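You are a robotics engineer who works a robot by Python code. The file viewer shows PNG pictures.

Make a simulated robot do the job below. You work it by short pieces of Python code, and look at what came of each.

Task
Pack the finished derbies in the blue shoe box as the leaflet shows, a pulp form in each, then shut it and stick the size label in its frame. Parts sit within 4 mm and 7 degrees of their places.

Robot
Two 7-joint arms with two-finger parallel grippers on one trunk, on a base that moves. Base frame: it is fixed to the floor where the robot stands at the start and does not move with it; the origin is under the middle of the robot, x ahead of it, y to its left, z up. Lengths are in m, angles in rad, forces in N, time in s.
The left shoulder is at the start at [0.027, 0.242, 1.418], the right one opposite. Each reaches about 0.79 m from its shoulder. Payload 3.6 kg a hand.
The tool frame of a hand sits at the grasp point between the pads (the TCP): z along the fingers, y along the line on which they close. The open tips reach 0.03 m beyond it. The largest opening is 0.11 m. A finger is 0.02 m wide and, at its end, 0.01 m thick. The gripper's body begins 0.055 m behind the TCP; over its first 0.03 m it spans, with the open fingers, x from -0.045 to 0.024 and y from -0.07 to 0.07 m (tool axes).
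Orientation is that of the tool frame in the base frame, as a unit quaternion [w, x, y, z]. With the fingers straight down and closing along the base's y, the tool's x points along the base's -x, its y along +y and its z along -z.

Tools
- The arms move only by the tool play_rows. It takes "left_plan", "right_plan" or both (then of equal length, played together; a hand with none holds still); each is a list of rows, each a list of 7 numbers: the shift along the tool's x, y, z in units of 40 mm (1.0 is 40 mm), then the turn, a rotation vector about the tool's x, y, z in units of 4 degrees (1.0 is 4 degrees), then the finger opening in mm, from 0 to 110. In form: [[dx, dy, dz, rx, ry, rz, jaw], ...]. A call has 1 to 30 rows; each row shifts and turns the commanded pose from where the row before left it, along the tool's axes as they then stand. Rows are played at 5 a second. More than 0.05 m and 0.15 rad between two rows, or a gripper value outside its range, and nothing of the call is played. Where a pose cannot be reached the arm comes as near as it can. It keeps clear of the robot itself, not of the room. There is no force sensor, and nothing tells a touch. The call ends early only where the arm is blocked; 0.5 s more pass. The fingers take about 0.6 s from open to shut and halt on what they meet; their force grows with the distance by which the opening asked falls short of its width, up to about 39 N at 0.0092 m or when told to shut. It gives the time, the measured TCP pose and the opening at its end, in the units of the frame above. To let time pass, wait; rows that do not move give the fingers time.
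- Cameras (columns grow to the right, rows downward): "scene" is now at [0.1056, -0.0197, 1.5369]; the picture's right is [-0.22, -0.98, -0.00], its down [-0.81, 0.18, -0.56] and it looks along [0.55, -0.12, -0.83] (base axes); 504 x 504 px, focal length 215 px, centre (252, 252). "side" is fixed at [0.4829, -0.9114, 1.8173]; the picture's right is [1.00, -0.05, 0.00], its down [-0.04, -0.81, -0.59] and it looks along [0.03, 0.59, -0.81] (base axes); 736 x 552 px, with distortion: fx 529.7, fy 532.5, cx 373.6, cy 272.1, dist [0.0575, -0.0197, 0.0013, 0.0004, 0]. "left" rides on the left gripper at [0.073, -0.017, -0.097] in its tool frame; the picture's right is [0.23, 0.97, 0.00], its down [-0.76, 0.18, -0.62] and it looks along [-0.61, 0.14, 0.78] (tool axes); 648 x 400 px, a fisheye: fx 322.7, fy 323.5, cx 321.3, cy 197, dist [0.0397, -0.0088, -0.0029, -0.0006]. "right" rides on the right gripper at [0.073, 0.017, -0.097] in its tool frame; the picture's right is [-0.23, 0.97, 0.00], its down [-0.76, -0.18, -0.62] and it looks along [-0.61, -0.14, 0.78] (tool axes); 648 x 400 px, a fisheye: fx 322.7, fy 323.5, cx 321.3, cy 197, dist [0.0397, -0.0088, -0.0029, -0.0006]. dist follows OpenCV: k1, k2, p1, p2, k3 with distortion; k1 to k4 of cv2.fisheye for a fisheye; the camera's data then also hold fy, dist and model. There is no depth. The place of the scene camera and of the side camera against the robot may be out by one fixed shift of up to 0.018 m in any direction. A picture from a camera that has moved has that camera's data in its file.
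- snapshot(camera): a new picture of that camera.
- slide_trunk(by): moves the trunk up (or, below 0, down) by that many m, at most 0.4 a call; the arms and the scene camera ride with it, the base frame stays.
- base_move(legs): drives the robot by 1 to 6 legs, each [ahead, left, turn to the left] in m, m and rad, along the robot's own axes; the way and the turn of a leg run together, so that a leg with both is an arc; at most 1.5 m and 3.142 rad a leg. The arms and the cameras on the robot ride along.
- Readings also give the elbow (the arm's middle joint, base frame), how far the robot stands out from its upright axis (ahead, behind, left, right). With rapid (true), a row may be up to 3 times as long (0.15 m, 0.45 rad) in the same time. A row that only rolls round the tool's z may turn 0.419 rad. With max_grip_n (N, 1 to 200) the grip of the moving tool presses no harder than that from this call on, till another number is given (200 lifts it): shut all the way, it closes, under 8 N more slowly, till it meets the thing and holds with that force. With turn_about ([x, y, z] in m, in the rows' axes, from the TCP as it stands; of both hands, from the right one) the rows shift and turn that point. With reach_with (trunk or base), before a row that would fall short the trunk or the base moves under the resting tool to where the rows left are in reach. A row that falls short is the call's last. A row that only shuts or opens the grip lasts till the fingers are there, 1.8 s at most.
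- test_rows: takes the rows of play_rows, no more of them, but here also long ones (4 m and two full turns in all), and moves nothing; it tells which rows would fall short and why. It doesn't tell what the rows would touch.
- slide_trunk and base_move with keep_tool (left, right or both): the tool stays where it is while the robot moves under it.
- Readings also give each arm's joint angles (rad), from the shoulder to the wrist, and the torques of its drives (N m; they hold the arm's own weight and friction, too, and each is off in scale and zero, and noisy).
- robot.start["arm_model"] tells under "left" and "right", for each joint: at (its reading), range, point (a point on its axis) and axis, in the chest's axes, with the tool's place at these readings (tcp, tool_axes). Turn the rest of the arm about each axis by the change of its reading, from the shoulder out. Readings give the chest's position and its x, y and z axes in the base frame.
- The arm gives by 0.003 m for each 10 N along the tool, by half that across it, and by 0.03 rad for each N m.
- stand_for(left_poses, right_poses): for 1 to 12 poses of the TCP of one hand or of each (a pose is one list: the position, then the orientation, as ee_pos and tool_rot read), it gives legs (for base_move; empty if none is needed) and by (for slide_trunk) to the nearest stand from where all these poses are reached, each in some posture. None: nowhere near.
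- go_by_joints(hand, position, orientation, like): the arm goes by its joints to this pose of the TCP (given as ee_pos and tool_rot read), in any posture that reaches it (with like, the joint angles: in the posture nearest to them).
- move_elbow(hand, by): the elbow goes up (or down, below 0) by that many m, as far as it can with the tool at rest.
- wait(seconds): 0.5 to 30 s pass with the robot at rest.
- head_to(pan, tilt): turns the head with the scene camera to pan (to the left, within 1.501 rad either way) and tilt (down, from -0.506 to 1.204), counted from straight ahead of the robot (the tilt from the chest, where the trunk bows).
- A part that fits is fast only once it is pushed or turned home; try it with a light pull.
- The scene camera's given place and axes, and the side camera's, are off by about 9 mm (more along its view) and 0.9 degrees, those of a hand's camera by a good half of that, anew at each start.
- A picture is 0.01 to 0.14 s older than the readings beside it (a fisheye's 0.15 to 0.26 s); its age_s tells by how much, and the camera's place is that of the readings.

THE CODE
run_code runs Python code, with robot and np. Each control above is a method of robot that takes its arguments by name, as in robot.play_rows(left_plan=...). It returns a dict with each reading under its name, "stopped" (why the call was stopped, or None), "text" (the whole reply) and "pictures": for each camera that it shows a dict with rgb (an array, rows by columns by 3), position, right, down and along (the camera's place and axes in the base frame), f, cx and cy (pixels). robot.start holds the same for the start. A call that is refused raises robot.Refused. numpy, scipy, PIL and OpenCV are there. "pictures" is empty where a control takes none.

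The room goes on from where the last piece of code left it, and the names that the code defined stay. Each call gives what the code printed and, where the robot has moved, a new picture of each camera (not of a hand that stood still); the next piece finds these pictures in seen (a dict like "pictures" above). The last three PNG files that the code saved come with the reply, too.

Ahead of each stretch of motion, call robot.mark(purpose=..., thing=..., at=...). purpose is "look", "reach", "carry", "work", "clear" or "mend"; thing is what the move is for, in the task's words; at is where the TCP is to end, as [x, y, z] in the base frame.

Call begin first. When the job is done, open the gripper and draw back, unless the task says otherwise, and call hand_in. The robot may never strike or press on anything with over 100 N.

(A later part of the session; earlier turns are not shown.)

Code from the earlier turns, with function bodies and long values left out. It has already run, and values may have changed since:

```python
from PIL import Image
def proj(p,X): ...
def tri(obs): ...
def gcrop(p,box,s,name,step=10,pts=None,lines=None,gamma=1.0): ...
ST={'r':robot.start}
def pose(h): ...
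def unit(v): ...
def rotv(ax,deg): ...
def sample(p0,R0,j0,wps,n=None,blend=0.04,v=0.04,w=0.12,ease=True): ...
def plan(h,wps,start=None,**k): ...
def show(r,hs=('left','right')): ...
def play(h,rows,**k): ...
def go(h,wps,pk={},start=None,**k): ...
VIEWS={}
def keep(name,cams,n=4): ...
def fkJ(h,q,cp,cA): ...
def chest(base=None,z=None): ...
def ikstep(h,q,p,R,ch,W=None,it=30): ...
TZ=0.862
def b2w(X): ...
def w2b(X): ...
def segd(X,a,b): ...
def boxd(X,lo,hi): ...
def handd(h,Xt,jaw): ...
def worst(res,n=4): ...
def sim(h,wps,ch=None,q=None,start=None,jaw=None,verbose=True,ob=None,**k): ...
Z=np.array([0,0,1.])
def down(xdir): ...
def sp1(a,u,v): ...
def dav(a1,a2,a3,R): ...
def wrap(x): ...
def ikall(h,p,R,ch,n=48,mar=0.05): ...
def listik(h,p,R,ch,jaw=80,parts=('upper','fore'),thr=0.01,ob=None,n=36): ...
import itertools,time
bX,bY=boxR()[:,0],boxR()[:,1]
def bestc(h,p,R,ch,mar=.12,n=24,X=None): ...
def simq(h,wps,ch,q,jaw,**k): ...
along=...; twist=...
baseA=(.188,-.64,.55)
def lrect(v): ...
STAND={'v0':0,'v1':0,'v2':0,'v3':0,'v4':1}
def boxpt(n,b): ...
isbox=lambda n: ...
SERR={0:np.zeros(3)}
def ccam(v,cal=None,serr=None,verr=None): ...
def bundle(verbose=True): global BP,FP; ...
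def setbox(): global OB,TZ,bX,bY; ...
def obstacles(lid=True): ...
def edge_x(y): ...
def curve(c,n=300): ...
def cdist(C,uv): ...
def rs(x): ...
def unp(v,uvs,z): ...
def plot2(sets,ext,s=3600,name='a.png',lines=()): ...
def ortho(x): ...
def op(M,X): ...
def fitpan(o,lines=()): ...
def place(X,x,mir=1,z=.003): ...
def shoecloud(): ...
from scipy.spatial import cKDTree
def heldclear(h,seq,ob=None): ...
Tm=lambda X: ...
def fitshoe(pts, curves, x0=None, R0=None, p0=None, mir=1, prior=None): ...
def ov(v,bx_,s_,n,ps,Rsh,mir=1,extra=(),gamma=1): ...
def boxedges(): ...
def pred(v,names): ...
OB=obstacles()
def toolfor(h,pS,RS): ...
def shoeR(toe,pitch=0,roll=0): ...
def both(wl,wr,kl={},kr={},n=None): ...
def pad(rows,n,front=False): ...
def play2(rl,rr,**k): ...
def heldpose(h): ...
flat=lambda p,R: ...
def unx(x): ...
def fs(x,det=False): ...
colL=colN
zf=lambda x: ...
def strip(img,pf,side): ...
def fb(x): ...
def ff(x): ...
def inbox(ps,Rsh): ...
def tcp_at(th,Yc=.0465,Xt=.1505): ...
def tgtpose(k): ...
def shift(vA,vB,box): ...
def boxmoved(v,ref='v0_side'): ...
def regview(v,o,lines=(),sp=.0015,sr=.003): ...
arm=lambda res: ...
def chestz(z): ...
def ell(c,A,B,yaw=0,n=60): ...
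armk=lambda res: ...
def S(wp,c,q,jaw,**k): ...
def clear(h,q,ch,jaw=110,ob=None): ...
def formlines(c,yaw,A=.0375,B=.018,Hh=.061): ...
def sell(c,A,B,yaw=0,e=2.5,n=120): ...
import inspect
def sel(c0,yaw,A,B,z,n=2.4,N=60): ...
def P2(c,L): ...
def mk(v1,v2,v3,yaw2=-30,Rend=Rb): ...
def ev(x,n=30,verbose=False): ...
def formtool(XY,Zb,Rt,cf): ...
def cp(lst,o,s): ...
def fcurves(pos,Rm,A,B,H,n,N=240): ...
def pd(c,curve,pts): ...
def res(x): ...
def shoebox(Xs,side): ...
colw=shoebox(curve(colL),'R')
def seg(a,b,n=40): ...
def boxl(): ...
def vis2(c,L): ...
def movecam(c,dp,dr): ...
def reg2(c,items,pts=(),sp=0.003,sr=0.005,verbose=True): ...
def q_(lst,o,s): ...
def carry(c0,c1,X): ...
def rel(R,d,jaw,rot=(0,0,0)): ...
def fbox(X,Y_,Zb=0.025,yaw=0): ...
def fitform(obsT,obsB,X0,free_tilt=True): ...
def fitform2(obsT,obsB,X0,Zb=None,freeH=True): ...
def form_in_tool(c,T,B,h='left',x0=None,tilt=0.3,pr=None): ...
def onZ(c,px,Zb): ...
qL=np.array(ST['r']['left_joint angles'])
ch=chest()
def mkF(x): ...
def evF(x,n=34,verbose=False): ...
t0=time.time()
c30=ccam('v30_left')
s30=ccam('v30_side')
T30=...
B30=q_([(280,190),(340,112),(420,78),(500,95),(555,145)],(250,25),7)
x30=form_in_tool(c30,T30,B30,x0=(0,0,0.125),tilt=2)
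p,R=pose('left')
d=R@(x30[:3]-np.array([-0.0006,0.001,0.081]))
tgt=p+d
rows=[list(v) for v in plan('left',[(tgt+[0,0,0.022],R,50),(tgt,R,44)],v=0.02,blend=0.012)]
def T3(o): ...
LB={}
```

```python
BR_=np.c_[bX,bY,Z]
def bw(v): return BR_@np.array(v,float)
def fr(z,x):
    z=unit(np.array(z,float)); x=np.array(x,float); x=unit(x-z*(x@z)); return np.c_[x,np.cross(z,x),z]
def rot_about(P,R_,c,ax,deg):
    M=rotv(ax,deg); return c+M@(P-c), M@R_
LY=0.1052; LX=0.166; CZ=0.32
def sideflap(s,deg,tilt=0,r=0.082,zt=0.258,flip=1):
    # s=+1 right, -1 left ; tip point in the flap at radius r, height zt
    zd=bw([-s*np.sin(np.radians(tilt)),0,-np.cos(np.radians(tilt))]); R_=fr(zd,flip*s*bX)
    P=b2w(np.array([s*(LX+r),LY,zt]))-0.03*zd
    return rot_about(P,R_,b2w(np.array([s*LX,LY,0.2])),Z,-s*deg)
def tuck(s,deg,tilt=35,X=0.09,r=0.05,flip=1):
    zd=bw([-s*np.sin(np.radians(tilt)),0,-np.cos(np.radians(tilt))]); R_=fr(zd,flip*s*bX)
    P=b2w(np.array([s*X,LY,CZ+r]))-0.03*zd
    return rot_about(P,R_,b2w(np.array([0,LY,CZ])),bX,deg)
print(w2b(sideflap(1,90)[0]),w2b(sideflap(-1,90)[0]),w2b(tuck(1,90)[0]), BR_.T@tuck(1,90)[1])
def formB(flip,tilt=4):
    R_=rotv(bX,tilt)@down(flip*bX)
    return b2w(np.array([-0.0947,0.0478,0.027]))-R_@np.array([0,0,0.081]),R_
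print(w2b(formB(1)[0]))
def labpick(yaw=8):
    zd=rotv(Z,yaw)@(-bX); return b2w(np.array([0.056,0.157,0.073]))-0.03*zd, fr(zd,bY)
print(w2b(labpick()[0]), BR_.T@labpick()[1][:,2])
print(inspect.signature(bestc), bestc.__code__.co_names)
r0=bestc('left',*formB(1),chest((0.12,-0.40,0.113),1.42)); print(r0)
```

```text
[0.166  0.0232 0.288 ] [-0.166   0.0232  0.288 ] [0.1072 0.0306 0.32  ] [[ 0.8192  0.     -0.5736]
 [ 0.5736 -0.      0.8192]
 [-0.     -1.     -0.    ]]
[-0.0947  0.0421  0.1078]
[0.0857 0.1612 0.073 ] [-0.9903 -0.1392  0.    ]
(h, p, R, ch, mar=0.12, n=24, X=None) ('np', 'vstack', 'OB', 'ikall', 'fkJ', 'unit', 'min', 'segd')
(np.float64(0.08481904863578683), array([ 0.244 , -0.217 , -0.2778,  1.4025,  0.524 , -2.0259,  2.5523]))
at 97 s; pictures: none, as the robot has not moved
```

```python
s31=ccam('v31_side'); chn=chest(); print(chn)
cp_,cR_=(np.array(ST['r']['chest position']),np.array(ST['r']['chest axes']).T)
L=[]
for zc in (0.0,-0.1,-0.2,-0.3):
    L.append(np.array([cp_+cR_@[0.2*np.cos(a),0.2*np.sin(a),zc] for a in np.linspace(-np.pi/2,np.pi/2,30)]))
L.append(np.array([cp_+cR_@[0.2,0,z] for z in np.linspace(-0.4,0.1,20)]))
L.append(np.array([cp_+cR_@[0.15,0,z] for z in np.linspace(-0.4,0.1,20)]))
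L.append(np.array([cp_+cR_@[0.10,0,z] for z in np.linspace(-0.4,0.1,20)]))
gcrop(s31,(0,0,400,500),2.4,'a.png',lines=vis2(s31,L),step=50)
for v in VIEWS:
    if v.endswith('side'): print(v,end=' ')
Image.fromarray(VIEWS['v0_side']['rgb']).resize((1104,828)).save('b.png')
```

```text
(array([ 0.1613, -0.2099,  1.3757]), array([[ 0.909 ,  0.4159,  0.0286],
       [-0.4157,  0.9094, -0.0131],
       [-0.0314,  0.    ,  0.9995]]))
v0_side v1_side v2_side v3_side v4_side v5_side v6_side v7_side v8_side v9_side v10_side v11_side v12_side v13_side v14_side v15_side v16_side v17_side v18_side v19_side v20_side v21_side v22_side v23_side v24_side v25_side v26_side v27_side v28_side v29_side v30_side v31_side
at 97 s; pictures: a.png, b.png
```

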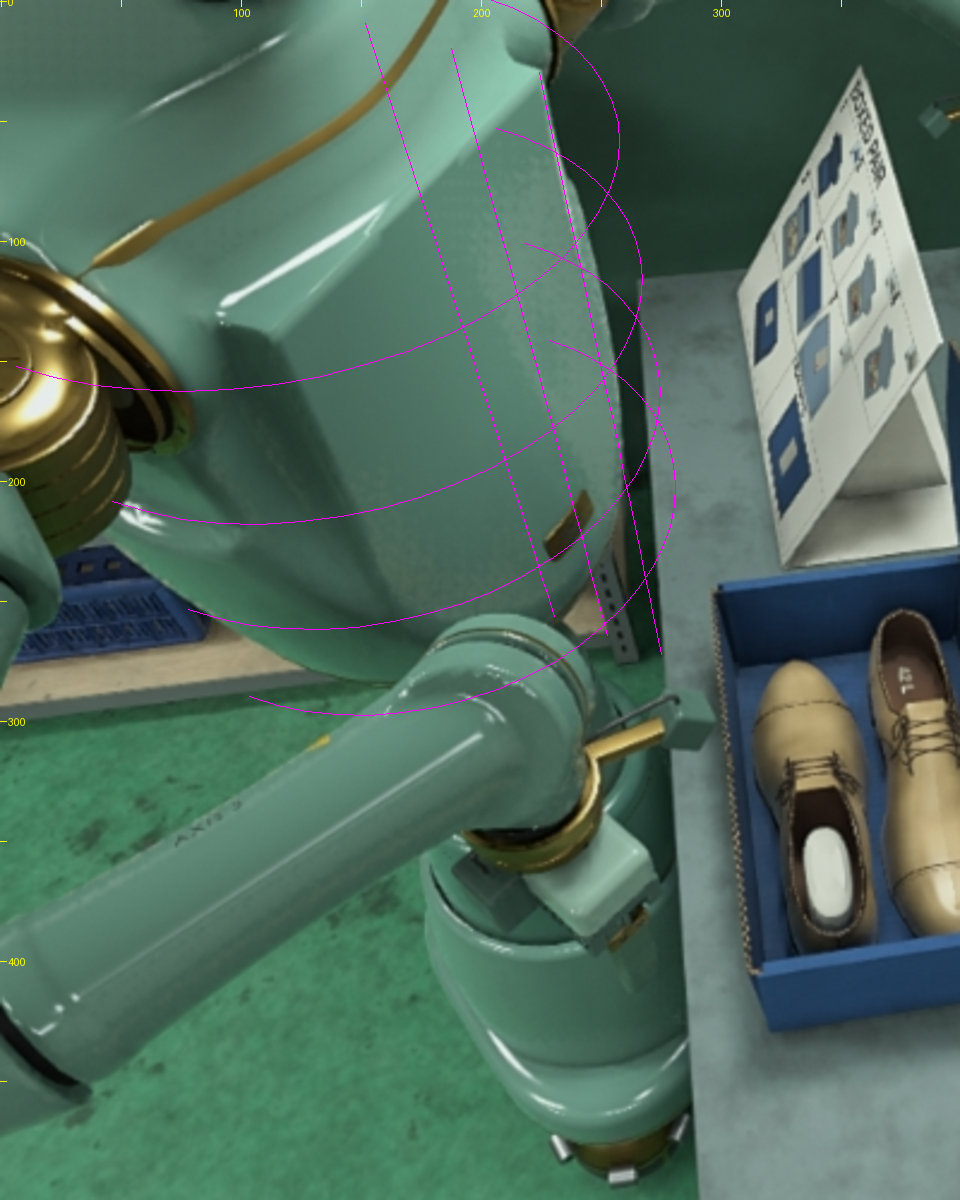

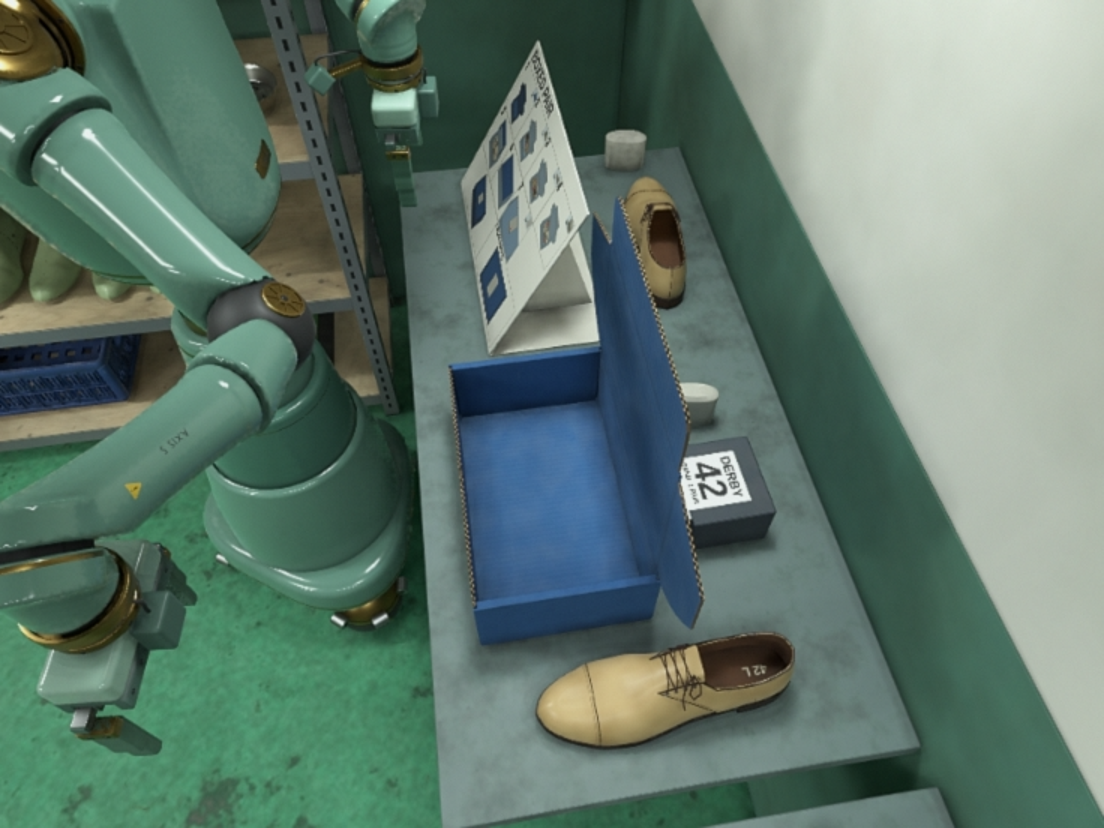

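```python
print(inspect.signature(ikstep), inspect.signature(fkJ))
o=ikstep('left',qL,p,R,ch); print([np.shape(v) for v in o])
o=fkJ('left',qL,ch); print([np.shape(v) for v in o])
def chestcloud(ch):
    P_=[]
    for z in np.linspace(-0.30,0.08,14):
        sc=1.0 if z>-0.2 else 1-((-0.2-z)/0.1)**2*0.3
        for a in np.linspace(-1.9,1.9,26):
            P_.append([0.15*sc*np.sign(np.cos(a))*abs(np.cos(a))**0.6,0.165*sc*np.sign(np.sin(a))*abs(np.sin(a))**0.6,z])
    for a in np.linspace(-1.5,1.5,8):
        for e in np.linspace(-0.6,1.2,6): P_.append([0.02+0.11*np.cos(a)*np.cos(e),0.11*np.sin(a)*np.cos(e),0.18+0.11*np.sin(e)])
    return ch[0]+np.array(P_)@ch[1].T
def standC(Xb,Yb,dh=0): 
    w=b2w(np.array([Xb,Yb,0])); return (w[0],w[1],0.1131+dh)
def follow(h,poses,ch,q0,ob,jaw=10):
    q=q0.copy(); E=0;M=9;W={}; D=0
    for i,(P_,R_) in enumerate(poses):
        q2,e,m=ikstep(h,q,P_,R_,ch)[:3]
        if i: D=max(D,np.abs(q2-q).max())
        q=q2; E=max(E,e); M=min(M,m)
        if i%2==0 or i==len(poses)-1:
            for k,v in clear(h,q,ch,jaw,ob).items():
                if k!='upper-chest' and (k not in W or v<W[k]): W[k]=v
    return q,E,M,D,W
def rate(h,poses,ch,ob,skip=(),jaw=10,n=16):
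    best=None; ob=dict(ob); ob['chest']=chestcloud(ch)
    sols=ikall(h,poses[0][0],poses[0][1],ch,n=n,mar=0.08)
    for s in sols:
        s=np.array(s); sg=1 if h=='left' else -1
        q,E,M,D,W=follow(h,poses,ch,s,ob,jaw)
        W={k:v for k,v in W.items() if not any(k.startswith(t) for t in skip)}
        k=min(W,key=W.get); sc=min(W[k],0.04)+0.1*min(M,0.3)-10*E
        if best is None or sc>best[0]: best=(sc,E,M,D,k,W[k],s,q)
    return best
def pb(name,b):
    if b is None: print(name,'none'); return
    print(f'{name:10s} sc {b[0]:.3f} err {b[1]:.4f} lim {b[2]:.2f} dq {b[3]:.2f} {b[4]} {b[5]:.3f}',np.round(b[6],1),np.round(b[7],1))
OB2={k:OB[k] for k in ('box','leaf','wall','table','label')}
ch_=chest(standC(0,-0.40),1.45); t0=time.time()
pb('formB+',rate('left',[formB(1)],ch_,{**OB2,'lid':OB['lid']},jaw=40))
pb('formB-',rate('left',[formB(-1)],ch_,{**OB2,'lid':OB['lid']},jaw=40))
for s,h in ((1,'right'),(-1,'left')):
    for fl in (1,-1):
        pb(f'side{s}{fl}',rate(h,[sideflap(s,a,flip=fl) for a in np.linspace(0,100,11)],ch_,OB2))
        pb(f'tuck{s}{fl}',rate(h,[tuck(s,a,flip=fl) for a in np.linspace(0,110,12)],ch_,OB2))
pb('label',rate('right',[labpick()],ch_,OB2,skip=('fing-label',)))
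print(time.time()-t0)
```

```text
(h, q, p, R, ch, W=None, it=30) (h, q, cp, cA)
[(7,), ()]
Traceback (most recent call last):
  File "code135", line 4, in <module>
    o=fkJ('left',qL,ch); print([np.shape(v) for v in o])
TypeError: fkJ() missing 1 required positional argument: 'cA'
at 97 s; pictures: none, as the robot has not moved
```

```python
o=fkJ('left',qL,*ch); print([np.shape(v) for v in o])
RNG={h:np.array(robot.start['arm_model'][h]['range']) for h in ('left','right')}
def chestcloud(ch):
    P_=[]
    for z in np.linspace(-0.30,0.08,14):
        sc=1.0 if z>-0.2 else 1-((-0.2-z)/0.1)**2*0.3
        for a in np.linspace(-1.9,1.9,26):
            P_.append([0.15*sc*np.sign(np.cos(a))*abs(np.cos(a))**0.6,0.165*sc*np.sign(np.sin(a))*abs(np.sin(a))**0.6,z])
    for a in np.linspace(-1.5,1.5,8):
        for e in np.linspace(-0.6,1.2,6): P_.append([0.02+0.11*np.cos(a)*np.cos(e),0.11*np.sin(a)*np.cos(e),0.18+0.11*np.sin(e)])
    return ch[0]+np.array(P_)@ch[1].T
def standC(Xb,Yb,dh=0): 
    w=b2w(np.array([Xb,Yb,0])); return (w[0],w[1],0.1131+dh)
def marg(h,q): return min((q-RNG[h][:,0]).min(),(RNG[h][:,1]-q).min())
def follow(h,poses,ch,q0,ob,jaw=10):
    q=np.array(q0,float); E=0;M=9;W={}; D=0
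    for i,(P_,R_) in enumerate(poses):
        q2,e=ikstep(h,q,P_,R_,ch); m=marg(h,q2)
        if i: D=max(D,np.abs(q2-q).max())
        q=q2; E=max(E,e); M=min(M,m)
        if i%2==0 or i==len(poses)-1:
            for k,v in clear(h,q,ch,jaw,ob).items():
                if k!='upper-chest' and (k not in W or v<W[k]): W[k]=v
    return q,E,M,D,W
def rate(h,poses,ch,ob,skip=(),jaw=10,n=16,fam=None):
    best=None; ob=dict(ob); ob['chest']=chestcloud(ch)
    sols=ikall(h,poses[0][0],poses[0][1],ch,n=n,mar=0.08)
    for s in sols:
        s=np.array(s)
        if fam is not None and s[5]*fam<0: continue
        q,E,M,D,W=follow(h,poses,ch,s,ob,jaw)
        W={k:v for k,v in W.items() if not any(k.startswith(t) for t in skip)}
        k=min(W,key=W.get); sc=min(W[k],0.04)+0.1*min(M,0.3)-10*E
        if best is None or sc>best[0]: best=(sc,E,M,D,k,W[k],s,q)
    return best
def pb(name,b):
    if b is None: print(name,'none'); return
    print(f'{name:10s} sc {b[0]:.3f} err {b[1]:.4f} lim {b[2]:.2f} dq {b[3]:.2f} {b[4]} {b[5]:.3f}',np.round(b[6],1),np.round(b[7],1))
OB2={k:OB[k] for k in ('box','leaf','wall','table','label')}
def report(ch_):
    pb('formB+',rate('left',[formB(1)],ch_,{**OB2,'lid':OB['lid']},jaw=40,fam=-1))
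    pb('formB-',rate('left',[formB(-1)],ch_,{**OB2,'lid':OB['lid']},jaw=40,fam=-1))
    for s,h in ((1,'right'),(-1,'left')):
        for fl in (1,-1):
            pb(f'side{s}{fl}',rate(h,[sideflap(s,a,flip=fl) for a in np.linspace(0,100,11)],ch_,OB2,fam=s))
            pb(f'tuck{s}{fl}',rate(h,[tuck(s,a,flip=fl) for a in np.linspace(0,110,12)],ch_,OB2,fam=s))
    pb('label',rate('right',[labpick()],ch_,OB2,skip=('fing-label',)))
t0=time.time(); report(chest(standC(0,-0.40),1.45)); print(time.time()-t0)
```

```text
[(7, 3), (7, 3), (3,), (3, 3), (6, 7)]
formB+     sc 0.042 err 0.0000 lim 0.34 dq 0.00 body-lid 0.013 [ 0.4  0.  -0.5  1.2  0.8 -1.9  2.7] [ 0.4  0.  -0.5  1.2  0.8 -1.9  2.7]
formB-     sc 0.043 err 0.0000 lim 0.57 dq 0.00 body-lid 0.013 [ 0.5  0.2 -0.9  1.2  1.  -1.8 -0.3] [ 0.5  0.2 -0.9  1.2  1.  -1.7 -0.3]
side11     sc 0.037 err 0.0003 lim 0.00 dq 0.25 fing-box 0.145 [ 0.6  0.2 -0.3  1.4  2.4  2.7  0.7] [ 0.6  0.3 -0.6  1.8  2.5  2.9  2.8]
tuck11     sc -0.258 err 0.0298 lim 0.00 dq 0.33 wrist-box 0.077 [ 0.9  0.5 -0.8  1.5 -2.3  1.9  1.7] [-0.   0.5 -0.6  1.7 -2.7 -0.5  1.5]
side1-1    sc 0.069 err 0.0001 lim 0.52 dq 0.23 fing-box 0.145 [ 1.6  0.6 -2.   1.4 -1.8  1.3 -1.2] [ 1.5  0.6 -1.9  1.8 -2.1  1.5  0.9]
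tuck1-1    sc -0.257 err 0.0297 lim 0.00 dq 0.33 wrist-box 0.077 [ 0.9  0.5 -0.8  1.5 -2.3  1.9 -1.4] [-0.   0.5 -0.6  1.7 -2.7 -0.5 -1.6]
side-11    sc 0.054 err 0.0000 lim 0.38 dq 0.22 fing-leaf 0.024 [ 1.5  0.7 -1.9  1.4  2.  -1.4 -0.4] [ 1.7  0.5 -2.2  1.8  1.9 -1.2  1.7]
tuck-11    sc 0.070 err 0.0000 lim 0.30 dq 0.53 wrist-box 0.077 [ 1.6  0.6 -1.9  1.5  2.4 -1.1 -0.7] [ 0.6  0.7 -1.5  1.7 -1.5 -1.1  1.1]
side-1-1   sc -4.758 err 0.4779 lim 0.00 dq 0.24 fore-chest 0.022 [ 0.7 -0.3  0.4  1.4  0.5 -2.6  2.3] [ 0.7 -0.4  0.7  2.1 -0.6 -2.3  3. ]
tuck-1-1   sc 0.051 err 0.0001 lim 0.12 dq 0.32 wrist-box 0.077 [ 1.   0.5 -0.9  1.5  2.1 -1.7  2.9] [-0.1  0.3 -0.4  1.7 -0.5  0.5  1.8]
label none
3.079353094100952
at 97 s; pictures: none, as the robot has not moved
```

```python
for Yb in (-0.36,-0.44):
  for z in (1.40,1.50,1.58):
    ch_=chest(standC(0,Yb),z)
    for tilt,X in ((30,0.09),(50,0.09),(70,0.12)):
        for s,h in ((1,'right'),(-1,'left')):
            bs=[(rate(h,[tuck(s,a,tilt=tilt,X=X,flip=fl) for a in np.linspace(0,108,12)],ch_,OB2,fam=s,n=12),fl) for fl in (1,-1)]
            bs=[b for b in bs if b[0] is not None]
            if not bs: continue
            b,fl=max(bs,key=lambda t:t[0][0]-0.05*t[0][3])
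            if b[0]>0.04: pb(f'{Yb} {z} t{tilt} {h[0]}{fl}',b)
print('label')
for Xb,Yb in ((0,-0.34),(0.08,-0.34),(0.15,-0.34),(0.08,-0.40)):
  for z in (1.40,1.32,1.24,1.15):
    ch_=chest(standC(Xb,Yb),z)
    pb(f'{Xb} {Yb} {z}',rate('right',[labpick()],ch_,OB2,skip=('fing-label','wrist-table','flange-table','body-table','body-box','cam-table')))
```

```text
-0.36 1.4 t30 l1 sc 0.044 err 0.0001 lim 0.05 dq 0.47 wrist-chest 0.057 [ 1.9  0.7 -2.   1.7  2.4 -1.1 -0.5] [ 1.   0.8 -2.1  2.  -0.9 -1.5  0.9]
-0.36 1.4 t50 r-1 sc 0.052 err 0.0001 lim 0.12 dq 0.22 cam-chest 0.102 [ 1.   0.7 -0.9  1.7 -1.8  1.5 -1.2] [ 0.1  0.8 -0.7  2.  -2.7 -0.4 -1.4]
-0.36 1.4 t50 l-1 sc 0.062 err 0.0001 lim 0.22 dq 0.35 body-leaf 0.098 [ 1.3  0.8 -1.3  1.7  2.4 -1.2  2.6] [-0.1  0.7 -0.5  2.  -0.4  0.4  2.1]
-0.36 1.4 t70 r1 sc 0.069 err 0.0001 lim 0.53 dq 0.27 body-box 0.123 [ 0.5  0.4 -0.2  1.6 -2.1  1.9  1.5] [-0.   0.3  0.   1.8 -1.7  1.4 -0.5]
-0.36 1.4 t70 l-1 sc 0.069 err 0.0001 lim 0.40 dq 0.23 body-leaf 0.046 [ 0.7  0.7 -0.6  1.6  2.5 -1.4  2.4] [-0.   0.3  0.   1.8  2.3 -1.4  0.3]
-0.36 1.5 t30 l1 sc 0.064 err 0.0001 lim 0.25 dq 0.41 fore-chest 0.049 [ 0.6  0.2 -0.4  1.7  1.9 -2.4  0. ] [-0.1  0.5 -0.7  1.6  0.4  0.7 -2.2]
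-0.36 1.5 t50 r-1 sc 0.051 err 0.0001 lim 0.12 dq 0.28 body-box 0.106 [ 1.6  0.7 -2.1  1.6 -0.7  0.7 -1.6] [ 1.   0.7 -2.3  1.6 -1.3 -1.5 -1.8]
-0.36 1.5 t50 l1 sc 0.069 err 0.0001 lim 0.44 dq 0.37 cam-leaf 0.054 [ 1.2  0.8 -1.4  1.6  2.3 -1.  -0.8] [-0.   0.6 -0.7  1.6 -0.3  0.7 -1.5]
-0.36 1.5 t70 r1 sc 0.069 err 0.0001 lim 0.58 dq 0.27 fore-chest 0.114 [ 0.4  0.3 -0.1  1.4 -2.3  2.   1.2] [-0.   0.2  0.1  1.4 -1.7  1.6 -0.9]
-0.36 1.5 t70 l-1 sc 0.070 err 0.0000 lim 0.34 dq 0.23 body-leaf 0.046 [ 0.4  0.4 -0.2  1.4  2.2 -1.8  2.4] [ 0.  -0.1  0.4  1.4  2.2 -1.9  0.2]
-0.36 1.58 t30 l-1 sc 0.061 err 0.0001 lim 0.22 dq 0.37 fore-chest 0.067 [ 0.7  0.5 -0.9  1.6  1.8 -1.6  2.8] [-0.2  0.  -0.2  1.2 -0.8  1.   1.5]
-0.36 1.58 t50 r-1 sc 0.069 err 0.0001 lim 0.59 dq 0.24 body-box 0.106 [ 0.8  0.7 -1.2  1.5 -1.6  1.1 -1.5] [ 0.3  0.6 -1.3  1.2 -2.3 -1.1 -1.4]
-0.36 1.58 t50 l-1 sc 0.069 err 0.0001 lim 0.32 dq 0.37 fore-chest 0.051 [ 0.4  0.3 -0.4  1.5  1.8 -1.8  2.5] [-0.1 -0.1  0.2  1.2  2.3 -1.4 -0.4]
-0.36 1.58 t70 r1 sc 0.069 err 0.0001 lim 0.70 dq 0.30 body-box 0.123 [ 0.5  0.5 -0.5  1.2 -1.7  1.6  1.1] [ 0.1  0.3 -0.2  1.  -1.4  1.5 -1.3]
-0.36 1.58 t70 l-1 sc 0.069 err 0.0001 lim 0.43 dq 0.23 body-leaf 0.046 [ 0.4  0.4 -0.3  1.2  2.2 -1.7  2.1] [ 0.1  0.   0.3  1.   2.3 -1.9 -0.1]
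-0.44 1.4 t30 l1 sc 0.069 err 0.0001 lim 0.32 dq 0.33 wrist-box 0.078 [ 1.2  0.4 -0.8  1.3  2.1 -2.1 -0.1] [-0.   0.3 -0.4  1.8 -0.3  0.2 -1.3]
-0.44 1.4 t50 r1 sc 0.069 err 0.0001 lim 0.32 dq 0.41 fore-chest 0.094 [ 0.9  0.3 -0.4  1.3 -2.5  2.1  1.4] [ 0.   0.1 -0.   1.7 -1.6  1.  -0.5]
-0.44 1.4 t50 l1 sc 0.069 err 0.0001 lim 0.33 dq 0.33 cam-leaf 0.054 [ 1.4  0.6 -1.4  1.3  2.5 -1.3 -0.7] [ 0.3  0.7 -0.9  1.7  0.1  0.4 -1.4]
-0.44 1.4 t70 r1 sc 0.069 err 0.0001 lim 0.64 dq 0.27 body-box 0.123 [ 0.8  0.3 -0.2  1.2 -2.1  2.   1.3] [ 0.2  0.2 -0.   1.5 -1.7  1.5 -0.6]
-0.44 1.4 t70 l-1 sc 0.070 err 0.0000 lim 0.32 dq 0.22 body-leaf 0.046 [ 0.8  0.3 -0.2  1.2  2.3 -2.   2.6] [ 0.3 -0.1  0.4  1.5  2.1 -1.9  0.5]
-0.44 1.5 t30 l-1 sc 0.063 err 0.0001 lim 0.24 dq 0.35 wrist-box 0.078 [ 1.   0.4 -0.9  1.2  1.9 -1.8  2.8] [-0.   0.1 -0.3  1.4 -0.5  0.6  1.7]
-0.44 1.5 t50 r-1 sc 0.069 err 0.0001 lim 0.71 dq 0.22 body-box 0.106 [ 1.2  0.6 -1.3  1.2 -1.4  1.3 -1.6] [ 0.6  0.7 -1.4  1.3 -2.1 -0.9 -1.5]
-0.44 1.5 t50 l-1 sc 0.069 err 0.0001 lim 0.35 dq 0.29 body-leaf 0.098 [ 1.2  0.6 -1.4  1.2  2.5 -1.2  2.2] [ 0.5  0.6 -1.3  1.3  0.4  0.9  1.3]
-0.44 1.5 t70 r1 sc 0.069 err 0.0001 lim 0.74 dq 0.29 body-box 0.123 [ 0.8  0.5 -0.7  0.9 -1.7  1.6  1.1] [ 0.3  0.3 -0.3  1.1 -1.3  1.4 -1. ]
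-0.44 1.5 t70 l-1 sc 0.069 err 0.0001 lim 0.42 dq 0.23 body-leaf 0.046 [ 0.7  0.3 -0.3  0.9  2.3 -1.9  2.3] [ 0.3  0.   0.3  1.1  2.2 -1.8  0.1]
-0.44 1.58 t30 l-1 sc 0.069 err 0.0001 lim 0.46 dq 0.39 fore-chest 0.077 [ 0.9  0.3 -0.9  1.1  1.8 -1.6  2.5] [ 0.1  0.1 -0.3  0.9 -0.5  1.   1.5]
-0.44 1.58 t50 r1 sc 0.069 err 0.0001 lim 0.49 dq 0.45 fore-chest 0.090 [ 0.8  0.3 -0.7  1.  -2.   1.6  1.3] [ 0.2  0.1 -0.1  0.8 -1.2  1.3 -1.4]
-0.44 1.58 t50 l-1 sc 0.069 err 0.0001 lim 0.34 dq 0.36 fore-chest 0.060 [ 0.7  0.2 -0.4  1.   1.8 -1.8  2.3] [ 0.2 -0.1  0.2  0.8  2.3 -1.5 -0.5]
-0.44 1.58 t70 r1 sc 0.050 err 0.0013 lim 0.23 dq 0.42 body-box 0.124 [ 1.   0.4 -1.2  0.5 -1.1  1.6  0.8] [ 0.6  0.2 -0.7  0.3 -1.1  1.7 -1.6]
-0.44 1.58 t70 l-1 sc 0.057 err 0.0007 lim 0.24 dq 0.40 body-leaf 0.047 [ 0.8  0.1  0.2  0.5  1.8 -2.   2. ] [ 0.6  0.1  0.7  0.3  1.9 -2.  -0.4]
label
0 -0.34 1.4 none
0 -0.34 1.32 none
0 -0.34 1.24 sc 0.060 err 0.0000 lim 0.33 dq 0.00 fore-table 0.030 [ 0.7  0.1 -0.1  0.6  2.4 -2.1 -2.7] [ 0.7  0.1 -0.1  0.6  2.4 -2.1 -2.7]
0 -0.34 1.15 sc 0.060 err 0.0001 lim 0.96 dq 0.00 fore-table 0.031 [ 1.   0.6 -1.4  1.1 -0.6  1.4 -0.7] [ 1.   0.6 -1.4  1.1 -0.6  1.4 -0.7]
0.08 -0.34 1.4 none
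0.08 -0.34 1.32 none
0.08 -0.34 1.24 sc 0.060 err 0.0001 lim 0.37 dq 0.00 fore-table 0.031 [ 0.7 -0.  -0.2  0.6 -2.1  1.9 -0.9] [ 0.7 -0.  -0.2  0.6 -2.1  1.9 -0.9]
0.08 -0.34 1.15 sc 0.060 err 0.0001 lim 0.74 dq 0.00 fore-table 0.031 [ 0.9  0.3 -1.   1.  -1.1  1.4 -0.5] [ 0.9  0.3 -1.   1.  -1.1  1.4 -0.5]
0.15 -0.34 1.4 none
0.15 -0.34 1.32 none
0.15 -0.34 1.24 sc 0.060 err 0.0000 lim 0.30 dq 0.00 fore-table 0.030 [ 0.9 -0.1 -0.9  0.3 -1.2  1.6 -0.9] [ 0.9 -0.1 -0.9  0.3 -1.2  1.6 -0.9]
0.15 -0.34 1.15 sc 0.060 err 0.0001 lim 0.58 dq 0.00 fore-table 0.031 [ 0.9  0.2 -1.   1.  -1.1  1.3 -0.5] [ 0.9  0.2 -1.   1.  -1.1  1.3 -0.5]
0.08 -0.4 1.4 none
0.08 -0.4 1.32 none
0.08 -0.4 1.24 none
0.08 -0.4 1.15 none
at 97 s; pictures: none, as the robot has not moved
```

```python
def labplace(tilt=22):
    P0,R0=labpick(); c_l=b2w(np.array([0.036,0.200,0.073])); 
    sh=bw([-0.036,-0.200,0.0435]); P1=P0+sh
    return rot_about(P1,R0,b2w(np.array([-0.038,0,0.1165])),bY,-tilt)
print(w2b(labplace()[0]),BR_.T@labplace()[1][:,2])
def pin(): 
    R_=fr(bw([0.35,0.1,-1]),-bY); return b2w(np.array([-0.03,0,0.118]))-0.03*R_[:,2],R_
sk=('fing-label','wrist-table','flange-table','body-table','body-box','cam-table')
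def sc_(b): return -1 if b is None else b[0]
t0=time.time()
for Xb,Yb,dh in ((0.05,-0.36,0.3),(0.10,-0.36,0.3),(0.05,-0.36,0.5),(0.12,-0.36,0.5),(0.18,-0.36,0.5),(0.12,-0.36,0.7)):
    st=standC(Xb,Yb,dh); out=[]
    for z in (1.28,1.35,1.42,1.50):
        ch_=chest(st,z)
        v=[sc_(rate('left',[formB(-1)],ch_,{**OB2,'lid':OB['lid']},jaw=40,fam=-1,n=8)),
           sc_(rate('left',[sideflap(-1,a,flip=1) for a in np.linspace(0,100,7)],ch_,OB2,fam=-1,n=8)),
           sc_(rate('right',[sideflap(1,a,flip=-1) for a in np.linspace(0,100,7)],ch_,OB2,fam=1,n=8)),
           sc_(rate('right',[tuck(1,a,tilt=70,X=0.12,flip=1) for a in np.linspace(0,108,8)],ch_,OB2,fam=1,n=8)),
           sc_(rate('left',[tuck(-1,a,tilt=65,X=0.12,flip=-1) for a in np.linspace(0,108,8)],ch_,OB2,fam=-1,n=8)),
           sc_(rate('right',[labpick()],ch_,OB2,skip=sk,fam=1,n=8)),
           sc_(rate('right',[labplace()],ch_,OB2,skip=sk+('fing-box',),fam=1,n=8)),
           sc_(rate('left',[pin()],ch_,OB2,skip=sk+('fing-box',),fam=-1,n=8))]
        print(Xb,Yb,dh,z,np.round(v,3))
print('form sideL sideR tuckR tuckL pick place pin',time.time()-t0)
```

```text
[ 0.0433 -0.0388  0.1494] [-0.9182 -0.1392 -0.371 ]
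0.05 -0.36 0.3 1.28 [0.043 0.053 0.062 0.047 0.054 0.06  0.07  0.07 ]
0.05 -0.36 0.3 1.35 [ 0.043  0.053  0.055  0.056  0.07  -1.     0.069  0.07 ]
0.05 -0.36 0.3 1.42 [ 0.043  0.054  0.051  0.069  0.07  -1.     0.069  0.069]
0.05 -0.36 0.3 1.5 [ 0.043  0.053  0.069  0.069  0.07  -1.     0.07   0.069]
0.1 -0.36 0.3 1.28 [0.043 0.053 0.068 0.044 0.055 0.06  0.07  0.07 ]
0.1 -0.36 0.3 1.35 [ 0.043  0.053  0.043  0.054  0.068 -1.     0.069  0.07 ]
0.1 -0.36 0.3 1.42 [ 0.043  0.053  0.064  0.068  0.07  -1.     0.069  0.069]
0.1 -0.36 0.3 1.5 [ 0.043  0.053  0.069  0.069  0.07  -1.     0.069  0.069]
0.05 -0.36 0.5 1.28 [ 0.043  0.053  0.045 -0.303  0.057  0.06   0.059  0.07 ]
0.05 -0.36 0.5 1.35 [0.043 0.053 0.043 0.045 0.064 0.06  0.07  0.07 ]
0.05 -0.36 0.5 1.42 [ 0.043  0.053  0.04   0.059  0.069 -1.     0.07   0.069]
0.05 -0.36 0.5 1.5 [-1.     0.053  0.063  0.069  0.062 -1.     0.07   0.069]
0.12 -0.36 0.5 1.28 [ 0.043  0.053  0.053 -0.613  0.062  0.06   0.065  0.07 ]
0.12 -0.36 0.5 1.35 [0.043 0.053 0.052 0.04  0.062 0.06  0.07  0.07 ]
0.12 -0.36 0.5 1.42 [ 0.043  0.053  0.039  0.055 -1.    -1.     0.069  0.069]
0.12 -0.36 0.5 1.5 [ 0.037  0.053  0.069  0.069 -1.    -1.     0.07   0.069]
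0.18 -0.36 0.5 1.28 [ 0.043  0.053  0.064 -0.482 -1.     0.06   0.07   0.07 ]
0.18 -0.36 0.5 1.35 [ 0.043  0.053  0.044  0.042 -1.     0.06   0.069  0.07 ]
0.18 -0.36 0.5 1.42 [ 0.043  0.053  0.059  0.056 -1.    -1.     0.07   0.069]
0.18 -0.36 0.5 1.5 [ 0.043 -1.     0.069  0.069 -1.    -1.     0.07   0.069]
0.12 -0.36 0.7 1.28 [ 0.041 -1.    -0.153 -1.587 -1.     0.06   0.053  0.069]
0.12 -0.36 0.7 1.35 [ 0.036 -1.    -0.36  -0.707 -1.     0.06   0.07   0.07 ]
0.12 -0.36 0.7 1.42 [ 0.024 -1.     0.041  0.045 -1.    -1.     0.07   0.069]
0.12 -0.36 0.7 1.5 [-1.    -1.     0.05   0.067 -1.    -1.     0.07   0.065]
form sideL sideR tuckR tuckL pick place pin 13.462503671646118
at 97 s; pictures: none, as the robot has not moved
```

```python
stC=standC(0.06,-0.36,0.33); print(stC, baseA)
b0=tuple(ST['r']['robot x, y, heading']); leg=twist(b0,stC); print(leg)
p,R=pose('left'); qL=np.array(ST['r']['left_joint angles']); qR=np.array(ST['r']['right_joint angles']); pr_,Rr_=pose('right')
DZ=0.10; ch1=chestz(1.3757+DZ)
mid=np.array([0.585,0.0,1.27]); Rmid=down([-1,0.6,0])
wp1=[(p+[0.01,-0.02,DZ+0.10],R,0),(np.array([0.65,0.20,1.25]),rotv(Z,-10)@R,0),(mid,Rmid,0)]
q1,e,m,W=sim('left',wp1,ch=ch1,q=qL,start=(p+[0,0,DZ],R),jaw=32,blend=0.06)
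for t in np.linspace(0,1,6):
    bb=along(b0,leg,t); cht=chest(bb,1.3757+DZ)
    a=clear('left',q1,cht,32); b_=clear('right',qR,cht,78)
    pl_=fkJ('left',q1,*cht)[2]; prr=fkJ('right',qR,*cht)[2]
    print(np.round(bb,3), round((edge_x(bb[1])-bb[0]),3), np.round(pl_,2),np.round(prr,2), sorted([(round(v,3),k) for k,v in a.items()])[:2], sorted([(round(v,3),k) for k,v in b_.items()])[:2])
Image.fromarray(VIEWS['v0_scene']['rgb']).resize((1008,1008)).save('a.png')
Image.fromarray(VIEWS['v9_right']['rgb']).resize((1296,800)).save('b.png')
```

```text
(np.float64(0.1503340280324224), np.float64(-0.4761946732760135), 0.44310000000000005) (0.188, -0.64, 0.55)
[-0.0044 -0.2782  0.8741]
14 rows err 0.0001 lim 0.25 dq 0.18 q [ 1.32  1.48 -1.35  2.27  2.13 -1.88  1.27] elbow [0.457 0.259 1.467] [('wrist-wall', 0.06, 1), ('body-wall', 0.067, 1), ('cam-leaf', 0.071, 0), ('fore-wall', 0.074, 1), ('flange-wall', 0.079, 1)]
[ 0.153 -0.207 -0.431] 0.16 [ 0.6  -0.01  1.28] [ 0.34 -0.61  1.28] [(np.float64(0.137), 'fing-lid'), (np.float64(0.138), 'fing-leaf')] [(np.float64(0.24), 'cam-lid'), (np.float64(0.26), 'fing-lid')]
[ 0.133 -0.259 -0.256] 0.185 [0.53 0.02 1.28] [ 0.39 -0.62  1.28] [(np.float64(0.139), 'fing-leaf'), (np.float64(0.154), 'fing-lid')] [(np.float64(0.209), 'cam-lid'), (np.float64(0.217), 'fing-lid')]
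[ 0.123 -0.313 -0.081] 0.201 [0.47 0.03 1.28] [ 0.44 -0.62  1.28] [(np.float64(0.155), 'fing-leaf'), (np.float64(0.169), 'upper-post')] [(np.float64(0.172), 'fing-lid'), (np.float64(0.181), 'cam-lid')]
[ 0.123 -0.369  0.093] 0.208 [0.41 0.03 1.28] [ 0.49 -0.62  1.28] [(np.float64(0.167), 'upper-post'), (np.float64(0.184), 'fore-post')] [(np.float64(0.127), 'fing-lid'), (np.float64(0.143), 'body-lid')]
[ 0.132 -0.424  0.268] 0.205 [0.34 0.02 1.28] [ 0.53 -0.61  1.28] [(np.float64(0.221), 'upper-post'), (np.float64(0.238), 'fore-post')] [(np.float64(0.083), 'fing-lid'), (np.float64(0.11), 'body-lid')]
[ 0.15  -0.476  0.443] 0.193 [ 0.28 -0.01  1.28] [ 0.58 -0.59  1.28] [(np.float64(0.299), 'fing-leaf'), (np.float64(0.306), 'upper-post')] [(np.float64(0.042), 'fing-lid'), (np.float64(0.09), 'body-lid')]
at 97 s; pictures: a.png, b.png
```

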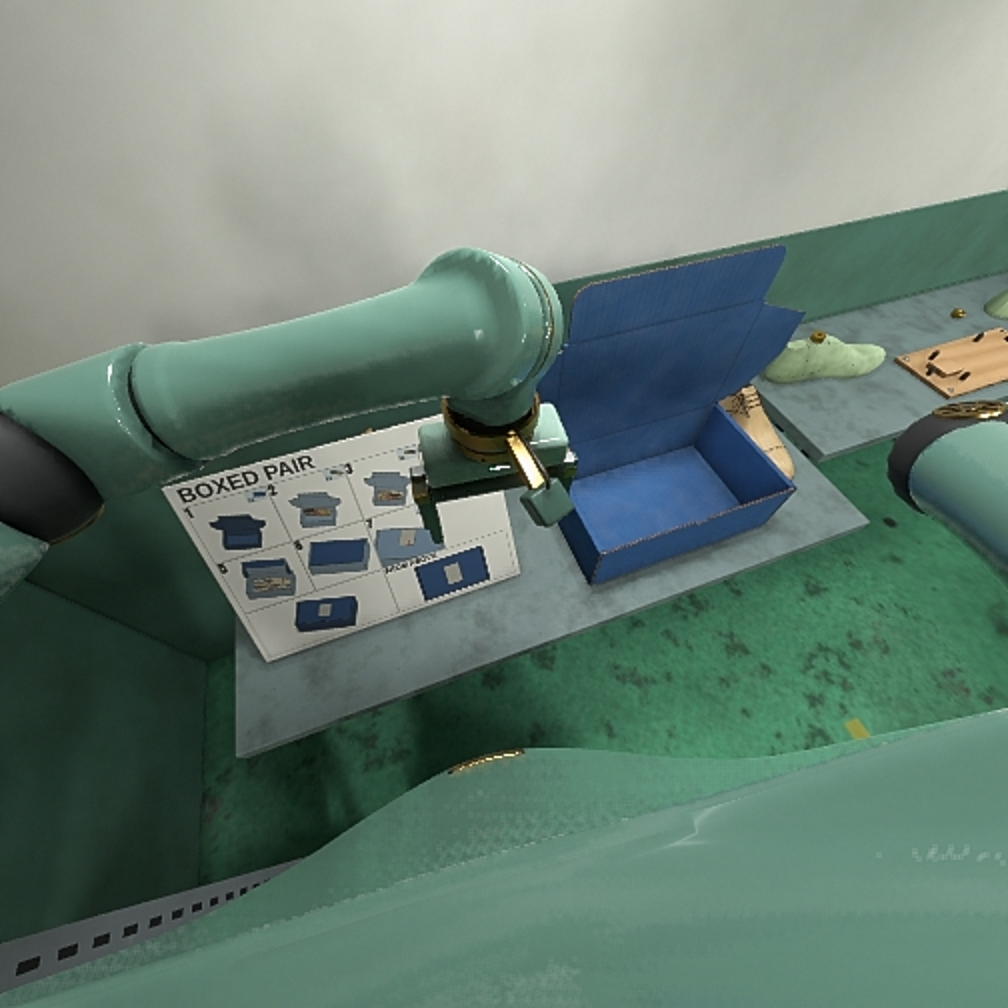

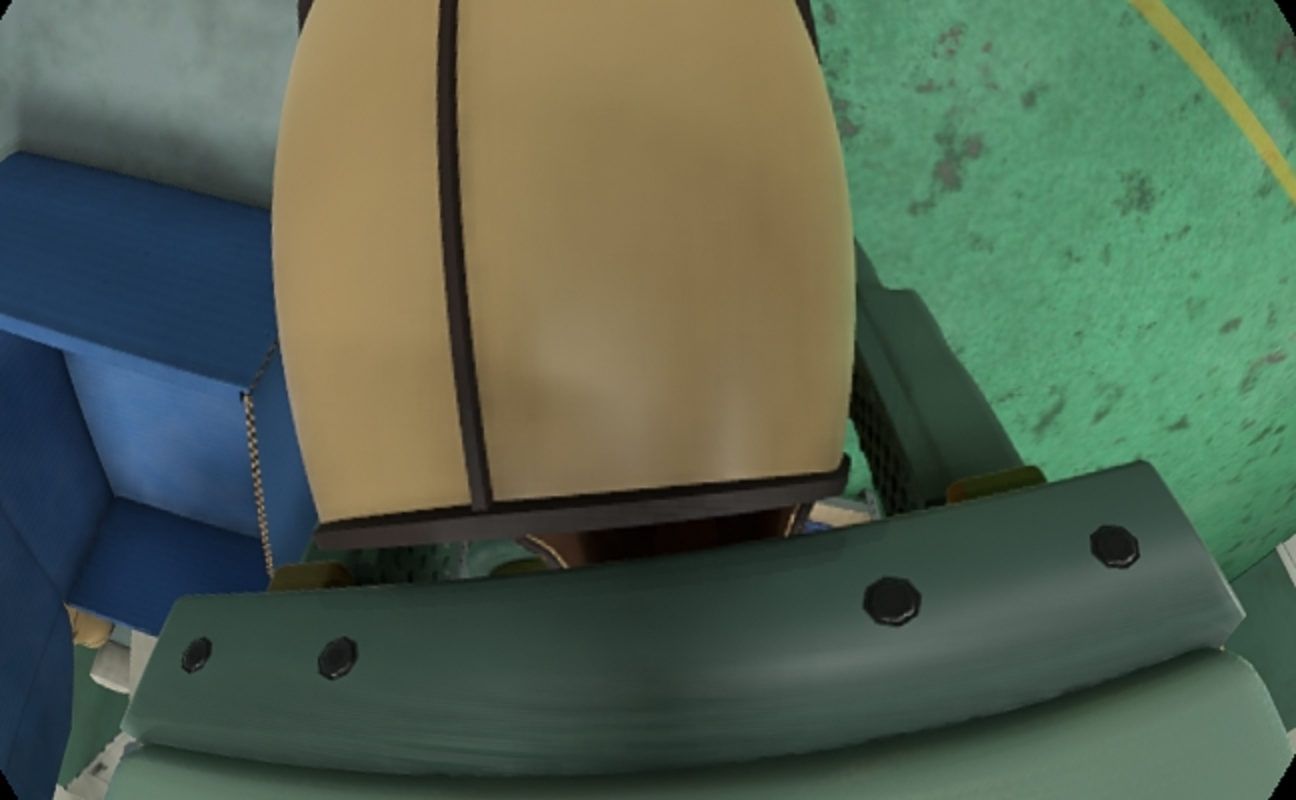

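```python
Rmid=down([np.cos(np.radians(85)),np.sin(np.radians(85)),0]); mid=np.array([0.60,-0.02,1.26])
wp1=[(p+[0.005,-0.02,DZ+0.09],R,0),(np.array([0.66,0.19,1.24]),rotv(Z,-40)@R,0),(mid,Rmid,0)]
q1,e,m,W=sim('left',wp1,ch=ch1,q=qL,start=(p+[0,0,DZ],R),jaw=32,blend=0.06)
chC=chest(stC,1.3757+DZ); o=fkJ('left',q1,*chC); pc,Rc_=o[2],o[3]; print(pc)
tB,RB=formB(-1)
wp2=[(np.array([0.45,-0.22,1.13]),down(-bX),0),(tB+bw([0,-0.006,0.075]),RB,0),(tB,RB,0)]
sim('left',wp2,ch=chC,q=q1,start=(pc,Rc_),jaw=32,blend=0.05)
seq=sample(p+[0,0,DZ],R,0,wp1,blend=0.06)
cl_=np.array([[a,b,0.081] for a in (-0.037,0,0.037) for b in (-0.017,0.017)])
pts=np.vstack([s[0]+cl_@s[1].T for s in seq]); print({k:round(cKDTree(OB[k]).query(pts)[0].min(),3) for k in ('lid','leaf','wall')})
```

```text
17 rows err 0.0001 lim 0.31 dq 0.19 q [ 1.36  1.39 -1.41  2.2   2.09 -1.87  0.17] elbow [0.478 0.243 1.461] [('wrist-wall', 0.063, 1), ('body-wall', 0.07, 1), ('cam-leaf', 0.07, 0), ('fore-wall', 0.077, 1), ('flange-wall', 0.082, 1)]
[ 0.3053 -0.0082  1.2726]
14 rows err 0.0000 lim 0.30 dq 0.17 q [ 0.84  0.07 -1.55  1.    1.28 -1.34 -0.45] elbow [ 0.292 -0.149  1.272] [('body-lid', 0.013, 13), ('fing-shoeL', 0.015, 13), ('wrist-lid', 0.021, 13), ('fore-lid', 0.035, 13), ('flange-lid', 0.036, 13)]
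{'lid': np.float64(0.063), 'leaf': np.float64(0.067), 'wall': np.float64(0.08)}
at 97 s; pictures: none, as the robot has not moved
```

```python
robot.mark(purpose='carry',thing='pulp form',at=[float(v) for v in tB])
r=robot.slide_trunk(by=DZ); show(r)
assert r['stopped'] is None and r['left_opening']>0.025
r=go('left',wp1,blend=0.06)
assert r['stopped'] is None and r['left_opening']>0.025
r=robot.base_move(legs=[[float(v) for v in leg]]); show(r)
```

```text
t 98.8 stopped: None base [0.153, -0.2067, -0.431] chest [0.1546, -0.2055, 1.4738]
left [0.6779, 0.3521, 1.0313] [-0.002, 0.053, 0.999, 0.001] open 0.0304 elbow [0.4519, 0.2345, 1.3583] q [0.398, 1.208, -0.834, 0.606, 2.061, -1.248, -0.119] tq [6.65, 16.13, 3.65, -1.55, 0.11, 0.05, -0.04]
right [0.3336, -0.6002, 1.264] [0.0, 0.919, 0.394, -0.001] open 0.0784 elbow [0.0823, -0.7444, 1.432] q [1.265, 1.18, -1.281, 2.257, -2.335, 2.018, -0.853] tq [9.17, 2.85, 6.29, 1.31, 0.09, -0.03, 0.01]
t 102.7 stopped: None base [0.153, -0.2067, -0.431] chest [0.1541, -0.2054, 1.4733]
left [0.6014, -0.0204, 1.2604] [-0.002, 0.736, 0.676, -0.002] open 0.0304 elbow [0.4698, 0.2284, 1.3924] q [0.616, 1.229, -0.538, 2.171, 2.218, -2.272, 0.363] tq [9.36, 8.12, 7.1, 0.86, -0.05, 0.08, -0.07]
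t 105.8 stopped: None base [0.1464, -0.4754, 0.442] chest [0.1515, -0.4742, 1.4716]
left [0.2978, -0.012, 1.2622] [0.0, 0.381, 0.924, -0.003] open 0.0304 elbow [0.0215, 0.0515, 1.3909] q [0.62, 1.229, -0.539, 2.169, 2.222, -2.274, 0.365] tq [9.9, 7.63, 6.84, 0.92, 0.03, -0.07, -0.02]
right [0.5679, -0.5911, 1.2643] [0.0, 0.667, 0.745, 0.001] open 0.0784 elbow [0.518, -0.8761, 1.4357] q [1.269, 1.18, -1.279, 2.258, -2.334, 2.021, -0.855] tq [8.71, 2.81, 6.23, 1.03, 0.05, -0.17, 0.04]
at 106 s; pictures: scene, right, left, side
```

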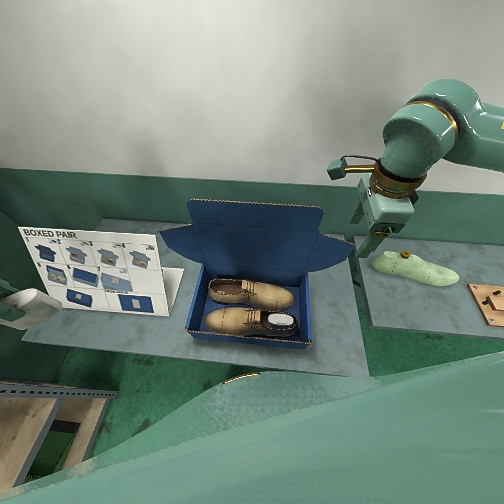

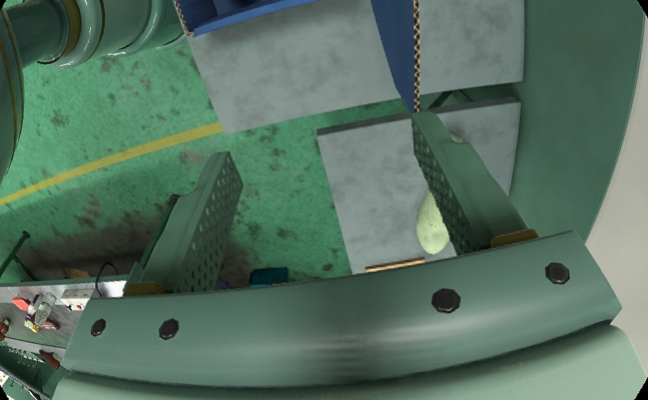

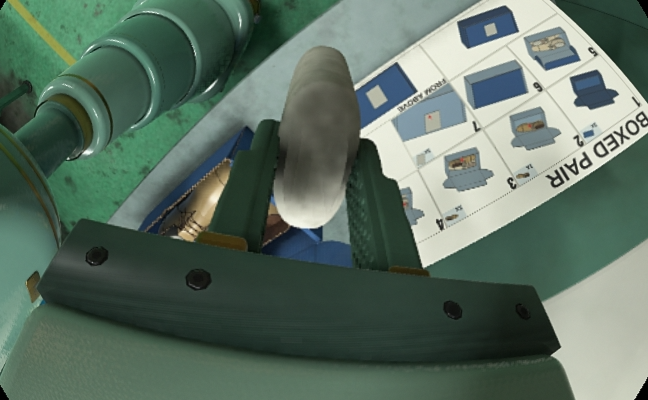

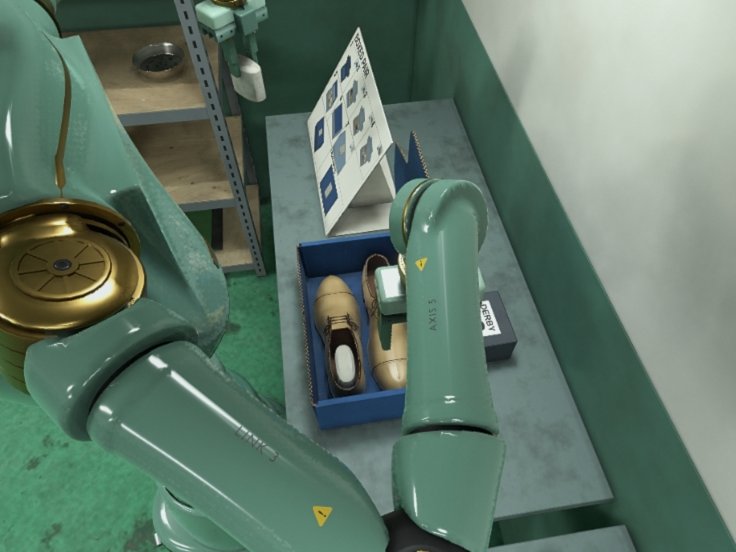

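```python
SERR[3]=np.zeros(3); STAND['v32']=3; keep('v32',['left','right','side','scene'])
sc32=ccam('v32_scene'); c32=ccam('v32_left')
colwL=shoebox(curve(colL),'L')
gcrop(sc32,(150,185,370,365),5,'a.png',gamma=0.7,lines=vis2(sc32,boxl()+[colw,colwL]))
gcrop(c32,(240,20,410,250),5,'b.png',gamma=0.7)
tB,RB=formB(-1)
wp2=[(np.array([0.45,-0.22,1.13]),down(-bX),0),(tB+bw([0,-0.006,0.075]),RB,0),(tB,RB,0)]
o=sim('left',wp2,jaw=32,blend=0.05)
print(np.round([w2b(v) for v in shoebox(colL,'L')],4))
```

```text
14 rows err 0.0001 lim 0.34 dq 0.21 q [ 0.61 -0.04 -0.95  0.97  0.91 -1.59 -0.64] elbow [ 0.252 -0.198  1.225] [('body-lid', 0.013, 13), ('fing-shoeL', 0.015, 13), ('wrist-lid', 0.021, 13), ('fore-lid', 0.035, 13), ('flange-lid', 0.036, 13)]
[[-0.0298  0.0264  0.0923]
 [-0.0466  0.0218  0.0787]
 [-0.0806  0.0193  0.0731]
 [-0.1098  0.0209  0.0774]
 [-0.1347  0.0284  0.0825]
 [-0.1439  0.0477  0.0842]
 [-0.1331  0.0652  0.0826]
 [-0.1099  0.0733  0.0776]
 [-0.0804  0.0758  0.0741]
 [-0.0457  0.0741  0.0783]]
at 106 s; pictures: a.png, b.png
```

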